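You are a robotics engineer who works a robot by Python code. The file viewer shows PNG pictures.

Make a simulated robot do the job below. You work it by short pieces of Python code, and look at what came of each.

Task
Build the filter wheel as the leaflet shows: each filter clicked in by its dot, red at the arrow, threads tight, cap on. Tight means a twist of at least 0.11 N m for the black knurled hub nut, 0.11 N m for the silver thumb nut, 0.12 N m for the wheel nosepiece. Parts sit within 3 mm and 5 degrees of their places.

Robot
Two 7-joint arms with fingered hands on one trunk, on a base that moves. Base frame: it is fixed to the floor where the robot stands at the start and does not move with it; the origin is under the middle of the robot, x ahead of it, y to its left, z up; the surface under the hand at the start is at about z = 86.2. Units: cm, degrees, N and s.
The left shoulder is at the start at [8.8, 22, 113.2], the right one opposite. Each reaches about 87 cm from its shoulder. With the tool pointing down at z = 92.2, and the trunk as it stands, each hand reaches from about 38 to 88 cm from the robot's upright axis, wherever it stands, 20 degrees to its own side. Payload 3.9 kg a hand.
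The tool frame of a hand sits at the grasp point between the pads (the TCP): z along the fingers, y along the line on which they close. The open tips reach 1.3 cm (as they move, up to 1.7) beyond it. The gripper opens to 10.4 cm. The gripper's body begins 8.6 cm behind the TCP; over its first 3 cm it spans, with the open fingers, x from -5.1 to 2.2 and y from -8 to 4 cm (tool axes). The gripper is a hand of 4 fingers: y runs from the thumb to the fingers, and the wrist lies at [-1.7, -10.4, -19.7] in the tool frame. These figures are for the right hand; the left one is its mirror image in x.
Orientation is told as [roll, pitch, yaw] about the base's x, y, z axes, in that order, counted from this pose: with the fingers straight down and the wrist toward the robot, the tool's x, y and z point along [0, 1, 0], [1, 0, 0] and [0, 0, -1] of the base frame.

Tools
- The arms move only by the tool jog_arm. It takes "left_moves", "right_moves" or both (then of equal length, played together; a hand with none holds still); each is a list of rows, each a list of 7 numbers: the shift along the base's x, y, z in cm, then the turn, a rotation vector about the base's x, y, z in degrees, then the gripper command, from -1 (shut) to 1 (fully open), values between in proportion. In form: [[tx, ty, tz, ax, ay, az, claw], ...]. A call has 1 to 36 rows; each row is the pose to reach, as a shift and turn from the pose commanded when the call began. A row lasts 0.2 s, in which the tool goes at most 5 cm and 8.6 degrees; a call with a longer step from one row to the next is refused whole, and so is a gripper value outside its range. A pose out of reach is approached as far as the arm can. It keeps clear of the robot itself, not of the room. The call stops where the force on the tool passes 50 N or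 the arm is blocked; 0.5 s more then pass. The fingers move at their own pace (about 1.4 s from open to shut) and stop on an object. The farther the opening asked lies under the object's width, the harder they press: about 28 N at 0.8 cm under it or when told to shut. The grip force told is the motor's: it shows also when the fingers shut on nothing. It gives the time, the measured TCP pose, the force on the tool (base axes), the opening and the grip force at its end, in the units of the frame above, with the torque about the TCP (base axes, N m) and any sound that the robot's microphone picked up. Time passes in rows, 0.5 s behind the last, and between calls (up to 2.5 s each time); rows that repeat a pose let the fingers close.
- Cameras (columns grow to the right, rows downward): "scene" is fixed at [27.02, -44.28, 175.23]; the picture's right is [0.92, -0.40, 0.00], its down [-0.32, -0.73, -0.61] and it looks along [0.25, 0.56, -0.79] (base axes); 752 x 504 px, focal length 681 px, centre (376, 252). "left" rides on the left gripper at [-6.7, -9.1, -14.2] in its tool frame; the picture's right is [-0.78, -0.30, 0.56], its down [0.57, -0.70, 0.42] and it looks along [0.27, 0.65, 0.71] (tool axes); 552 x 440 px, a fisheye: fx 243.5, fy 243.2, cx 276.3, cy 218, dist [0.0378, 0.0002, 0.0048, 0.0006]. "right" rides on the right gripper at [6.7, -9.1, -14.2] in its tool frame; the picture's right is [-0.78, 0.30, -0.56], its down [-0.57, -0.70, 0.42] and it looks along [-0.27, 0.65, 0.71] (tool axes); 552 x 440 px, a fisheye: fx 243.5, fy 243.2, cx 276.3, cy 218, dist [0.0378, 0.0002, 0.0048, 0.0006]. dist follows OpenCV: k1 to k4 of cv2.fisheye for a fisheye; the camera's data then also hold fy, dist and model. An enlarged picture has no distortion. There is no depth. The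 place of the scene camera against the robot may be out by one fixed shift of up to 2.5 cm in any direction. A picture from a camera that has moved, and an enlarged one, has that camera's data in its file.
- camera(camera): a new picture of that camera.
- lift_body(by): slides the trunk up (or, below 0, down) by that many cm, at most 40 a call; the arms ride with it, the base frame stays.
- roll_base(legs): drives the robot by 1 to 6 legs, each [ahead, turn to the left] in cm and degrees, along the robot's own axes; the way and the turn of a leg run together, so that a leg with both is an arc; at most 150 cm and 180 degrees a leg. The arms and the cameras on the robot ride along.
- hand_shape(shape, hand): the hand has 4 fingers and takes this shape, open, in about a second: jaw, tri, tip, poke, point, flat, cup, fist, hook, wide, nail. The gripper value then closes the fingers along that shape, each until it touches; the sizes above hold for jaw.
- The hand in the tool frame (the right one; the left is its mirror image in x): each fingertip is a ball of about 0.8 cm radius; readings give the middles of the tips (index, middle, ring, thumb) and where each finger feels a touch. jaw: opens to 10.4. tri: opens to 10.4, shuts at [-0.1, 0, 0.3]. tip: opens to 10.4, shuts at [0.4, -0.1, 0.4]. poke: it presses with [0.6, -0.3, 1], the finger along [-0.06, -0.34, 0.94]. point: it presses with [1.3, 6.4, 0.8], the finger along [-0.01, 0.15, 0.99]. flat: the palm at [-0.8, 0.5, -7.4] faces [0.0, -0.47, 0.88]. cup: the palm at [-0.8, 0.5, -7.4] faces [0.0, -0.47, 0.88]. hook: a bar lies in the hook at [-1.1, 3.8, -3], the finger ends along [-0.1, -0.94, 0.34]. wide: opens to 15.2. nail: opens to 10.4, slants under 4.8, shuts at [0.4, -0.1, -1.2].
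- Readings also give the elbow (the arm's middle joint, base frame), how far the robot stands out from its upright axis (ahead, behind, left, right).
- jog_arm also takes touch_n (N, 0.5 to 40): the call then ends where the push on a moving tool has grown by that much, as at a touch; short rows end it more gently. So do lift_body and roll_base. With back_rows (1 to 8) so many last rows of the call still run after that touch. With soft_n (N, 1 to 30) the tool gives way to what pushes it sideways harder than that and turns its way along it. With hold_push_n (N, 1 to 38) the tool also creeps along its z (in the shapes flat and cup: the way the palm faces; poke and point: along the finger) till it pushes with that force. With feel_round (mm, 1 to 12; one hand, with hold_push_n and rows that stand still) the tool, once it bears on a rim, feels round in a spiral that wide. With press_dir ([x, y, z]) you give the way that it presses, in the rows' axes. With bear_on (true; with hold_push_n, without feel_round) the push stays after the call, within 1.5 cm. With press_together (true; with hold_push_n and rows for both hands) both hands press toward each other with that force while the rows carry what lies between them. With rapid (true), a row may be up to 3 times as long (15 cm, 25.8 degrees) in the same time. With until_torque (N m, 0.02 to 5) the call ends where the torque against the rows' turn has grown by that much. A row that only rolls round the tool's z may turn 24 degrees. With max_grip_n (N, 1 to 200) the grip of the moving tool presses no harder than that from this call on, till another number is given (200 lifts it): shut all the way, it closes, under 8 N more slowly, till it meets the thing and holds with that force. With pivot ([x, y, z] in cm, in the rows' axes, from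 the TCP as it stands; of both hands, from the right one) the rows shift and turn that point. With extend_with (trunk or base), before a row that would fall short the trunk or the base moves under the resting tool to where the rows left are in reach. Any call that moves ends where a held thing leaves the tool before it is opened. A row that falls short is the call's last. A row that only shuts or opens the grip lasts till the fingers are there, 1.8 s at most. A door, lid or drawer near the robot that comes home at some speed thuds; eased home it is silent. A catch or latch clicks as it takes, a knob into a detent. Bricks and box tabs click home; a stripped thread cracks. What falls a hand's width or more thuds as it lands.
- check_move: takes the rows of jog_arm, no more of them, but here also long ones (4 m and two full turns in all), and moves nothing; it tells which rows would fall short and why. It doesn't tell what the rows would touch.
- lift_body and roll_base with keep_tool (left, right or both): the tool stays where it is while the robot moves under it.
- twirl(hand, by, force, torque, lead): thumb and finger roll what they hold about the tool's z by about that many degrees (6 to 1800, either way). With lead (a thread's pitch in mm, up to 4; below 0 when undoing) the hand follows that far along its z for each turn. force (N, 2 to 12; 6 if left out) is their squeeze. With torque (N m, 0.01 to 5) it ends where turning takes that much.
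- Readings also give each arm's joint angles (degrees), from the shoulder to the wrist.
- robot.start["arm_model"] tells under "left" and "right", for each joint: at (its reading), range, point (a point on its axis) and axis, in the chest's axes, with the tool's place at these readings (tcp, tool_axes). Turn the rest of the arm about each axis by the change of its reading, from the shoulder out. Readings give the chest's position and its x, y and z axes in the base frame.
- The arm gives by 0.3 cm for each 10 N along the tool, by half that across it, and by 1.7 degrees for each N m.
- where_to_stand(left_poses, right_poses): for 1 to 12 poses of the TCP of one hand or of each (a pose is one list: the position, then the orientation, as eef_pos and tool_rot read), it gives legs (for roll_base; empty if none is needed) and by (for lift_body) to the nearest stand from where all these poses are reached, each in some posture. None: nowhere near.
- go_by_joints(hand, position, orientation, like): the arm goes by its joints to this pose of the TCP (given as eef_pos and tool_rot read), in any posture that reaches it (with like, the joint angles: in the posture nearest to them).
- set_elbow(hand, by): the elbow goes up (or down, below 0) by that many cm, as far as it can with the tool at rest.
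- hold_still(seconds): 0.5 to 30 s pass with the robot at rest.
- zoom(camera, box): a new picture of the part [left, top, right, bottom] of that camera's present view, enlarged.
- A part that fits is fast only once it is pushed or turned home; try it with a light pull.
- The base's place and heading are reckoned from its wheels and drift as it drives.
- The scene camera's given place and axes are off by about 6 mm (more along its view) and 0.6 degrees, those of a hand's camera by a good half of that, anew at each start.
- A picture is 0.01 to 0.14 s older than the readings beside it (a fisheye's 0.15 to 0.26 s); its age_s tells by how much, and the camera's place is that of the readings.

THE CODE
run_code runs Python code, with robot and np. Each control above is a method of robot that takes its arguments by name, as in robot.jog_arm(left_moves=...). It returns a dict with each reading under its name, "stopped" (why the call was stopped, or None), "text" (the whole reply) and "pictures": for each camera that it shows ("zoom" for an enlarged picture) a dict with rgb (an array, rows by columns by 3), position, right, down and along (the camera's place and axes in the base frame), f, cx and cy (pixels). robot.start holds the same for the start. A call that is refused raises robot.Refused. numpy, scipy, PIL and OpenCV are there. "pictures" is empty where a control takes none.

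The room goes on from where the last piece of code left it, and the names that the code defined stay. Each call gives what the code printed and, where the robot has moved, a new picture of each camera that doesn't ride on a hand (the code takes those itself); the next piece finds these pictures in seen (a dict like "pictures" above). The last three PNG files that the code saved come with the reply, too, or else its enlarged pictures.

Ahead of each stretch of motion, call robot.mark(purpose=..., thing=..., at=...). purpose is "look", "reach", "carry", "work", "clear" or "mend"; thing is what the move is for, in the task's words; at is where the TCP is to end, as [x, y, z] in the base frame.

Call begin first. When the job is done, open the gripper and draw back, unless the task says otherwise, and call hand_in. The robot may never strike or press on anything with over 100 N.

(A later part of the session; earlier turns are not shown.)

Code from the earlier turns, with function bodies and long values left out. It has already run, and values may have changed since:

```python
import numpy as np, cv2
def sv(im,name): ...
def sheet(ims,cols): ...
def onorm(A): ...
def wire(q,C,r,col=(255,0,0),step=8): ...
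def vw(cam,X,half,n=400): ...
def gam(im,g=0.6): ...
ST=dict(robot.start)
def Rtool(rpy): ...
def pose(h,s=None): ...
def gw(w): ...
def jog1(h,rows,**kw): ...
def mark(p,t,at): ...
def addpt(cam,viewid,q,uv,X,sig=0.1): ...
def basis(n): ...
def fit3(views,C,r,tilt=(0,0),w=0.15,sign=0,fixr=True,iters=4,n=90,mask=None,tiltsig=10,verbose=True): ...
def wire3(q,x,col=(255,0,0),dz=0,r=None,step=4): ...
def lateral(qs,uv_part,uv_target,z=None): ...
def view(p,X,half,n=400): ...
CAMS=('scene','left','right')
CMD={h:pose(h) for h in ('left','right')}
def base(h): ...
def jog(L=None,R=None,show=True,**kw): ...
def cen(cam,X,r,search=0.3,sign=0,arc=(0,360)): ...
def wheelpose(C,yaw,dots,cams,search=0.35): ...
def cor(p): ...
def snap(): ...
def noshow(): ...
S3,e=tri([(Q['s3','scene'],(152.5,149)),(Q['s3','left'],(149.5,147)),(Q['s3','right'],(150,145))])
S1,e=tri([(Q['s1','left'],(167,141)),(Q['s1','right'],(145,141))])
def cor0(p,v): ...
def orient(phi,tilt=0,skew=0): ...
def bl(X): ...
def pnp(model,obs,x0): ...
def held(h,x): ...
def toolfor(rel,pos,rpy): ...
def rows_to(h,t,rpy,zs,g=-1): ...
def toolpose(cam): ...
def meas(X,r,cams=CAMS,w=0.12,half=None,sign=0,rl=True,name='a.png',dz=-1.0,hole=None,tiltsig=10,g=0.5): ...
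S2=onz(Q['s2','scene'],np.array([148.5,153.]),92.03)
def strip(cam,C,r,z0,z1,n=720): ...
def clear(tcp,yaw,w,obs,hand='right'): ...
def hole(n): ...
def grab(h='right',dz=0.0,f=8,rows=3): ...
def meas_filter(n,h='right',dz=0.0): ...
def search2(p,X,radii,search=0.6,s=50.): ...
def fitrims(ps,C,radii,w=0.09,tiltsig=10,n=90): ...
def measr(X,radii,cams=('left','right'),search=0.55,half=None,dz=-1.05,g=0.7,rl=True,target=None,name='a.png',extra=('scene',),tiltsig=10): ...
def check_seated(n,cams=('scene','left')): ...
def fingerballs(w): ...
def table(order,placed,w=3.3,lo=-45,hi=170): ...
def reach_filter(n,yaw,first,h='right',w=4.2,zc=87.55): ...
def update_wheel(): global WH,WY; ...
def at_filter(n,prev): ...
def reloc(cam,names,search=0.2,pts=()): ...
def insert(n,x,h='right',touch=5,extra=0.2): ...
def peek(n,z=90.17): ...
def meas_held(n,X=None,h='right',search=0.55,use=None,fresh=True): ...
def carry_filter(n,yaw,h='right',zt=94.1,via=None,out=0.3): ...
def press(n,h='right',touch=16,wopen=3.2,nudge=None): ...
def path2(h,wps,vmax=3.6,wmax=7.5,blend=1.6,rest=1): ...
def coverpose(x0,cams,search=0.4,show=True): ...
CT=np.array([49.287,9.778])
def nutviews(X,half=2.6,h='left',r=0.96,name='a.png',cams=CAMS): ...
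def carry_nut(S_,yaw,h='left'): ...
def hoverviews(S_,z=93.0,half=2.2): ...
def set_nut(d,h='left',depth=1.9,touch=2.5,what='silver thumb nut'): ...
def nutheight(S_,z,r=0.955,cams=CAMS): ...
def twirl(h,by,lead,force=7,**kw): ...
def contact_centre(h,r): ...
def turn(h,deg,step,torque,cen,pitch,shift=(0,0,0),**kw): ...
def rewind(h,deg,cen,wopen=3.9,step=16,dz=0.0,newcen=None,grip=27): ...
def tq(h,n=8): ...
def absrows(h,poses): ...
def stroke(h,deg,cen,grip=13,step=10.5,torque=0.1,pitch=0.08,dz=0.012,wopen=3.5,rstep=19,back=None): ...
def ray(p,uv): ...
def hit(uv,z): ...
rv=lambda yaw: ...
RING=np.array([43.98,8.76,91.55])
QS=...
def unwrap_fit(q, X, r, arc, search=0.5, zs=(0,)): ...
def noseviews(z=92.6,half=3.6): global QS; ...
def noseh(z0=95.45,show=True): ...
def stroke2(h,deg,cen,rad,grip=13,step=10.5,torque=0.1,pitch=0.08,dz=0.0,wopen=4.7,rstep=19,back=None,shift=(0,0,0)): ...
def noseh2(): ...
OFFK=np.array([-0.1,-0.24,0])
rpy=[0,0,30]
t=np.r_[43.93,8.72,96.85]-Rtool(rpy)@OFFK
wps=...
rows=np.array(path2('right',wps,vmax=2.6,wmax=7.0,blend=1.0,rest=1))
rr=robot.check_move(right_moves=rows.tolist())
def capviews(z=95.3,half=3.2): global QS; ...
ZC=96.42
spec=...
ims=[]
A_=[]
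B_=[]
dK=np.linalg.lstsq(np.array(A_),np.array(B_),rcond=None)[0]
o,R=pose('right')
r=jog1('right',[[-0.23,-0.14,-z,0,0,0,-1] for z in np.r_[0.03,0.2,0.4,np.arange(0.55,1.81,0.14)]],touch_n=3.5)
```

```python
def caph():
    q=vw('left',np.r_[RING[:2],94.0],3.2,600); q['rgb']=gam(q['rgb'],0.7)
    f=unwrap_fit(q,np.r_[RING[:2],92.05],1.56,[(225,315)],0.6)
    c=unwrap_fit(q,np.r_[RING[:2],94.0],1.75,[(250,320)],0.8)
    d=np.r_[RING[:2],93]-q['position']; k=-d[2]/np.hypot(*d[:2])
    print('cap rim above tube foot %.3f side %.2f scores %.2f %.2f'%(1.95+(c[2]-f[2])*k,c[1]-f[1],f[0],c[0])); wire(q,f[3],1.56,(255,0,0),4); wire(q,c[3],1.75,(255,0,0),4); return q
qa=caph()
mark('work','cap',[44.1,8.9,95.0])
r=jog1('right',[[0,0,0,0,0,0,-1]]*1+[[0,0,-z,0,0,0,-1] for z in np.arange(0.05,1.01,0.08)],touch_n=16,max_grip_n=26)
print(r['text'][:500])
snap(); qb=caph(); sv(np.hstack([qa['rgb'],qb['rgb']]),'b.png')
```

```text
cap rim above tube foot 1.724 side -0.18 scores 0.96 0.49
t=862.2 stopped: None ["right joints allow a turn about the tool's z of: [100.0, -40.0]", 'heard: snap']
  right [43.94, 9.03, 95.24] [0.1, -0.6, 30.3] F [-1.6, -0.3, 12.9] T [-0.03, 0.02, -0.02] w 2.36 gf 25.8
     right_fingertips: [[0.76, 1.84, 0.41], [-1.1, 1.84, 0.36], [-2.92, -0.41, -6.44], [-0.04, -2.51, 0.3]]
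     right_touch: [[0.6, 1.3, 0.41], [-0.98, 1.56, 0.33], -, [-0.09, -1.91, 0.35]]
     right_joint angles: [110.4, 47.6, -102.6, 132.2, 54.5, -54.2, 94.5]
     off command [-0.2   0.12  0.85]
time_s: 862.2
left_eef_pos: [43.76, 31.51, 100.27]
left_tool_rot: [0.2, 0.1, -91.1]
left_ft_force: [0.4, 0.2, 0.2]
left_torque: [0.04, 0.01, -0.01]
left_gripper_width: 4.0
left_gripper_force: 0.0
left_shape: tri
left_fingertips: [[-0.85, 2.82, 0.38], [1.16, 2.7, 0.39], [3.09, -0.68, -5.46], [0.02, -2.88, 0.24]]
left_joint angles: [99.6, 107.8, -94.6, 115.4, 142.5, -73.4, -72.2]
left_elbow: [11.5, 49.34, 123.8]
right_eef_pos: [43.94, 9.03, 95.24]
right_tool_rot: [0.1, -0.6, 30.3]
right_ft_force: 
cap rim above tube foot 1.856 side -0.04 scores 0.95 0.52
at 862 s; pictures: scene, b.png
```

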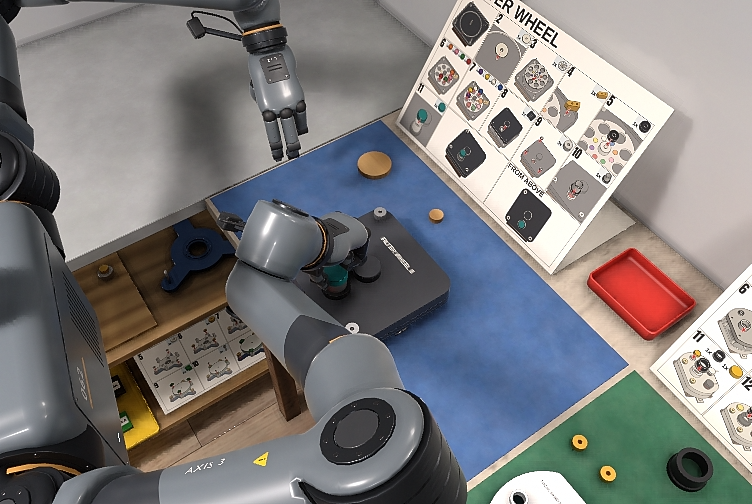

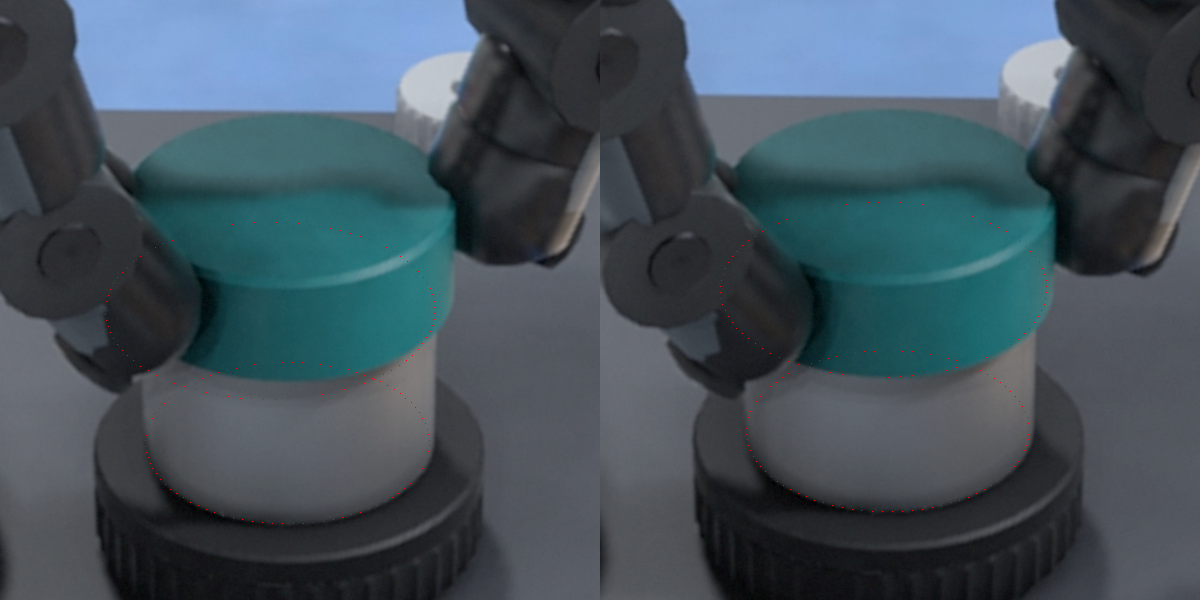

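```python
print(CMD['right'][0])
mark('work','cap',[44.1,8.9,95.3])
r=jog1('right',[[0,0,z,0,0,0,-1] for z in (0.3,0.6,0.8,0.92,1.0,1.0,1.0)])
snap(); qc=caph(); sv(np.hstack([qb['rgb'],qc['rgb']]),'b.png')
```

```text
[44.14  8.91 94.39]
t=863.7 stopped: None ["right joints allow a turn about the tool's z of: [110.0, -40.0]"]
  right [44.12, 9.05, 95.25] [0.1, -0.1, 30.3] F [0.0, 0.2, -1.3] T [-0.03, 0.0, 0.08] w 2.3 gf 26.3
     right_mean force: [-0.33, 0.67, -2.01]
     right_fingertips: [[0.76, 1.84, 0.41], [-1.12, 1.93, 0.4], [-2.92, -0.41, -6.44], [-0.02, -2.42, 0.24]]
     right_touch: [[0.54, 1.39, 0.44], [-0.97, 1.56, 0.39], -, [-0.03, -1.9, 0.24]]
     right_joint angles: [110.7, 47.9, -102.2, 132.5, 55.6, -54.4, 94.0]
     off command [-0.02  0.14 -0.14]
cap rim above tube foot 1.844 side -0.04 scores 0.96 0.52
at 864 s; pictures: scene, b.png
```

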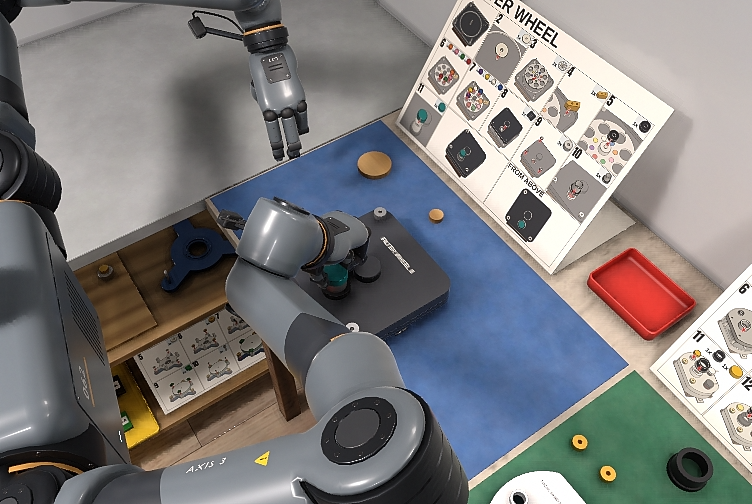

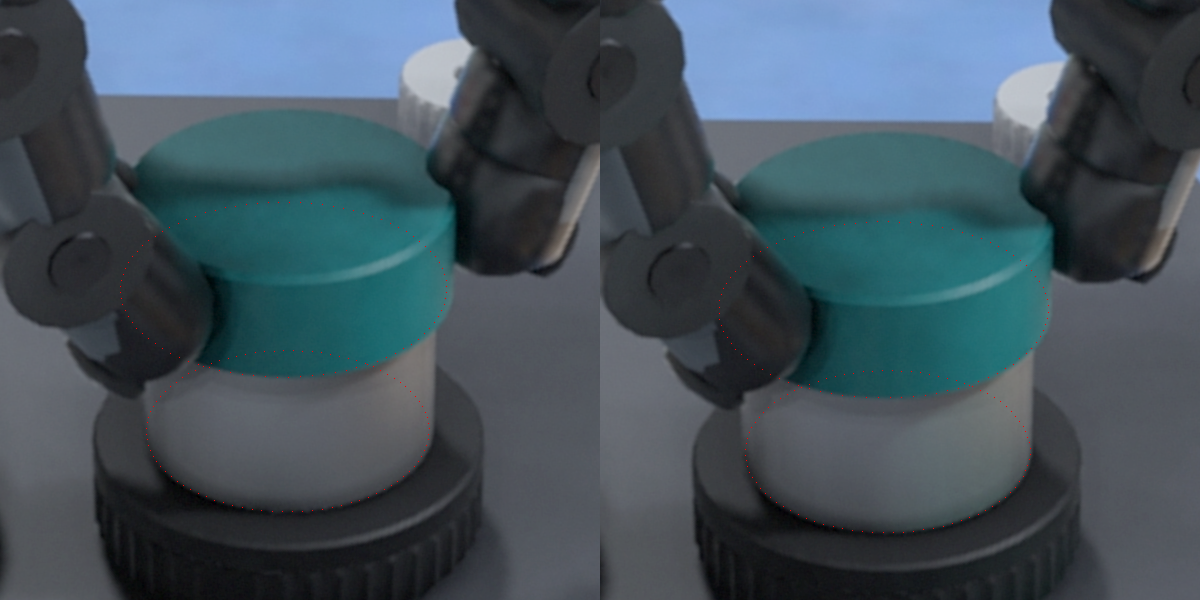

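```python
g=gw(5.6); tE=np.array([47,-17,103.0])
mark('clear','cap',tE)
r=jog1('right',[[0,0,-0.1,0,0,0,g]])
o,R=CMD['right']
rows=np.array(path2('right',[(o+[0,0,3.6],[0,0,33],g),(np.r_[45,-1,102],[0,0,55],1.0),(tE,[0,0,75],1.0)],vmax=3.6,wmax=7.5,blend=1.5,rest=1)); rows[0,6]=g; rows[:,6]=np.maximum(rows[:,6],g)
print(robot.check_move(right_moves=rows.tolist())['text'][:80])
r=jog1('right',rows)
snap(); ims=[]
for c in CAMS:
    q=vw(c,np.r_[CT[:2],91.0],14,660); ims.append(gam(q['rgb'],0.75) if q else np.zeros((660,660,3),np.uint8))
sv(sheet(ims,3),'a.png')
ims=[]
for c in ('scene','left'):
    for X_,hf in ((np.r_[S1[:2],91.4],1.8),(np.r_[S2[:2],91.4],1.8),(np.r_[S3[:2],91.4],1.8),(np.r_[RING[:2],93],3.6)):
        q=vw(c,X_,hf,400); ims.append(gam(q['rgb'],0.7) if q else np.zeros((400,400,3),np.uint8))
sv(sheet(ims,4),'b.png')
```

```text
t=864.4 stopped: None ["right joints allow a turn about the tool's z of: [110.0, -40.0]"]
  right [44.16, 9.05, 95.26] [0.2, -0.2, 30.2] F [-0.8, 0.2, 0.7] T [0.02, 0.03, 0.01] w 2.78 gf 0.1
     right_fingertips: [[0.96, 1.95, 0.34], [-1.13, 2.11, 0.46], [-2.92, -0.41, -6.44], [0.0, -2.71, 0.23]]
     right_touch: [-, [-0.85, 1.47, 0.41], -, [-0.1, -1.92, 0.37]]
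     right_joint angles: [110.6, 47.9, -102.2, 132.4, 55.5, -54.3, 93.9]
     off command [ 0.02  0.14 -0.03]
every row is in reach
right fingertips at the last pose, as now bent (base frame
t=867.3 stopped: None ["right joints allow a turn about the tool's z of: [40.0, -170.0]"]
  right [46.83, -17.14, 103.02] [0.0, 0.2, 74.8] F [0.1, -0.6, -0.2] T [0.03, -0.03, 0.0] w 9.55 gf 0.0
     right_fingertips: [[1.19, 5.71, 0.34], [-1.09, 5.91, 0.37], [-3.02, -0.68, -5.35], [0.01, -5.99, 0.17]]
     right_joint angles: [107.2, 96.6, -93.5, 127.1, 130.9, -53.4, -32.8]
     off command [-0.15 -0.   -0.01]
at 870 s; pictures: scene, a.png, b.png
```

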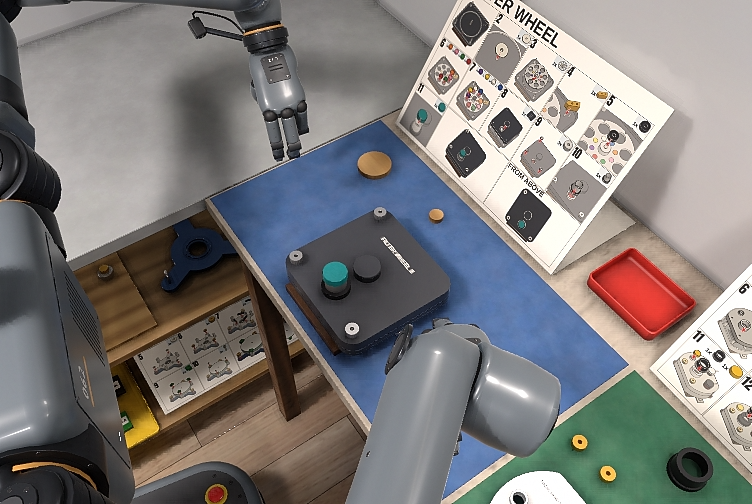

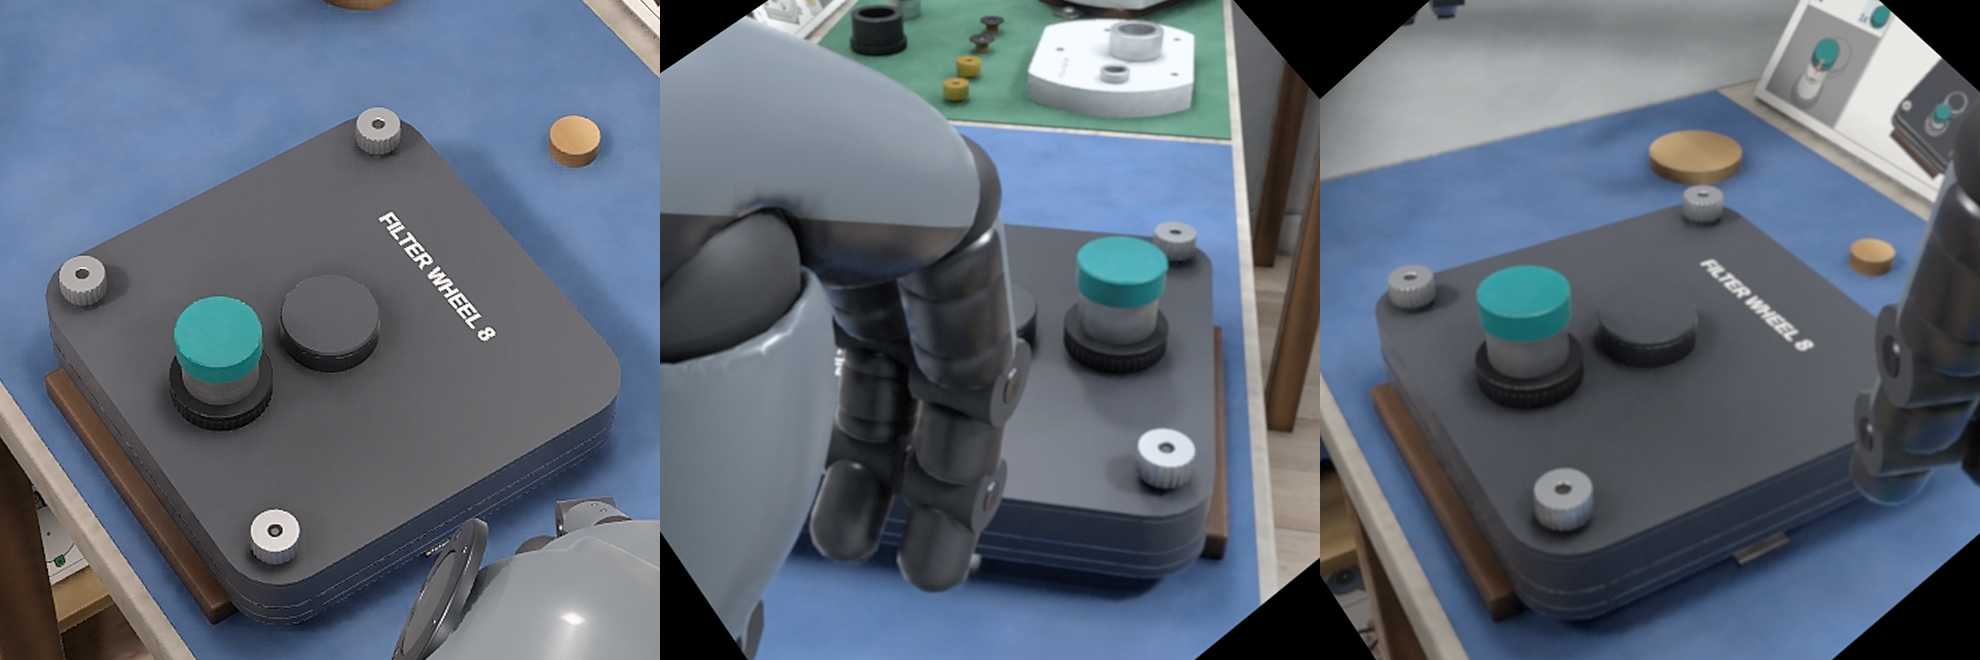

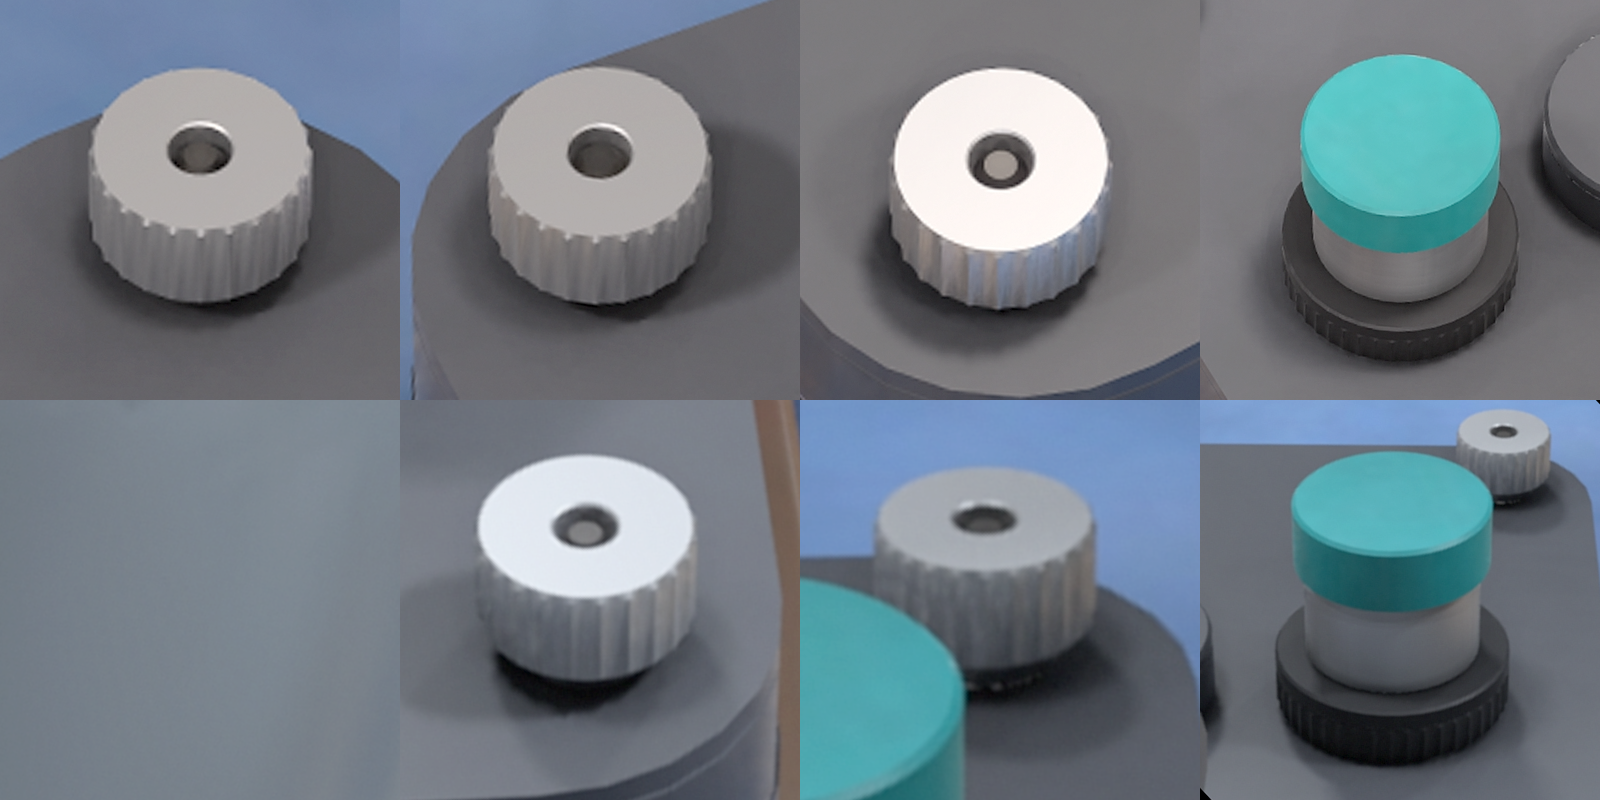

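```python
qd=caph(); 
for S_ in (S1,S2,S3): nutheight(S_,92.08,cams=['scene'])
q=vw('scene',np.r_[RING[:2],94],3.0,600); b=unwrap_fit(q,np.r_[RING[:2],95.05],1.72,[(10,170)],0.4); print('cap top',b)
sv(np.hstack([qc['rgb'],qd['rgb']]),'b.png'); print(ST['left_gripper_width'],ST['right_gripper_width'])
```

```text
cap rim above tube foot 1.844 side -0.02 scores 0.93 0.51
scene top z 92.09 side 0.02 score 2.62/0.27
scene top z 92.11 side 0.01 score 2.75/0.31
scene top z 92.10 side 0.03 score 2.83/0.36
cap top (np.float64(0.9864591848121218), np.float64(0.02000000000000035), np.float64(0.02000000000000035), array([44.01,  8.77, 95.05]))
4.0 9.55
at 875 s; pictures: a.png, b.png
```

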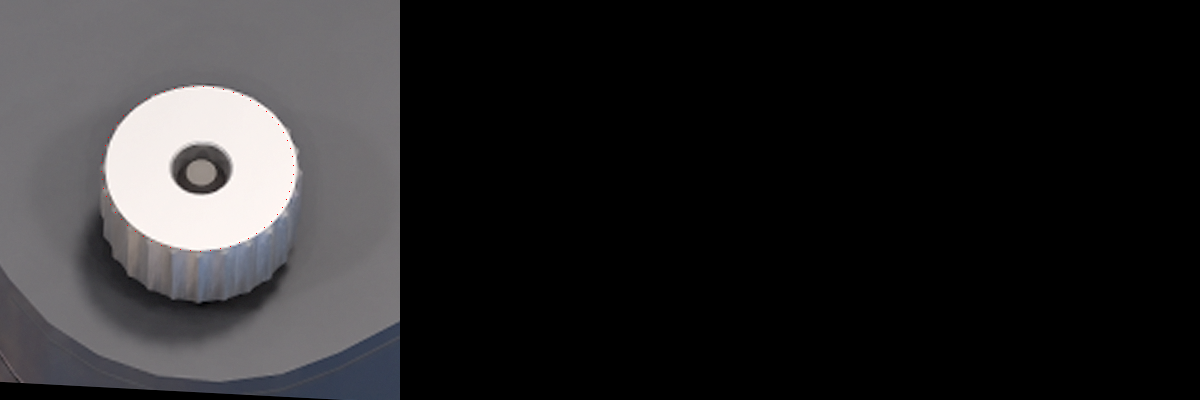

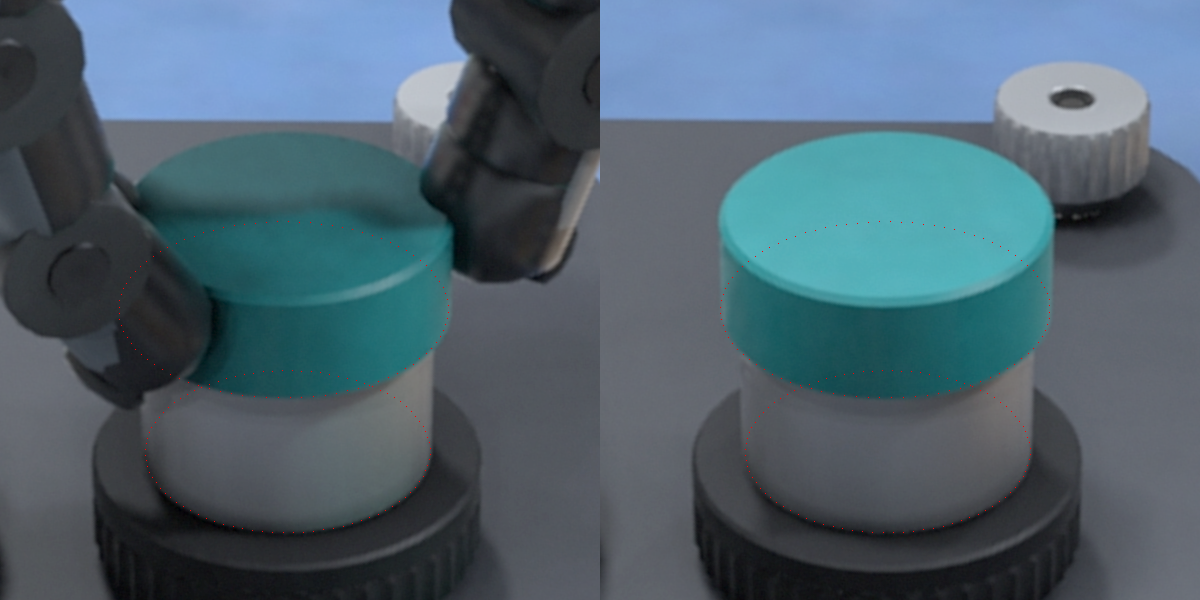

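```python
mark('clear','silver thumb nut',CMD['left'][0])
r=jog1('left',[[0,0,0,0,0,0,1.0]]*2)
```

```text
t=880.9 stopped: None ["left joints allow a turn about the tool's z of: [130.0, -60.0]"]
  left [43.91, 31.64, 100.19] [0.1, 0.0, -91.1] F [0.2, -0.6, -0.8] T [0.01, -0.04, -0.01] w 9.63 gf 0.0
     left_mean force: [-0.06, -0.02, -0.05]
     left_fingertips: [[-1.17, 5.86, 0.29], [1.12, 6.05, 0.48], [3.09, -0.68, -5.46], [-0.01, -6.06, 0.1]]
     left_joint angles: [99.6, 107.8, -94.6, 115.4, 142.5, -73.4, -72.2]
     off command [-0.09 -0.36  0.19]
at 881 s; pictures: scene
```

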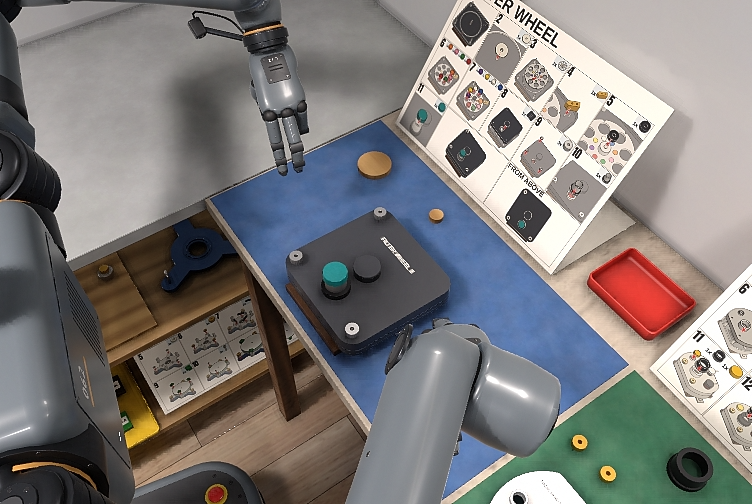

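Request:
hand_in()

```text
Handed in.
```

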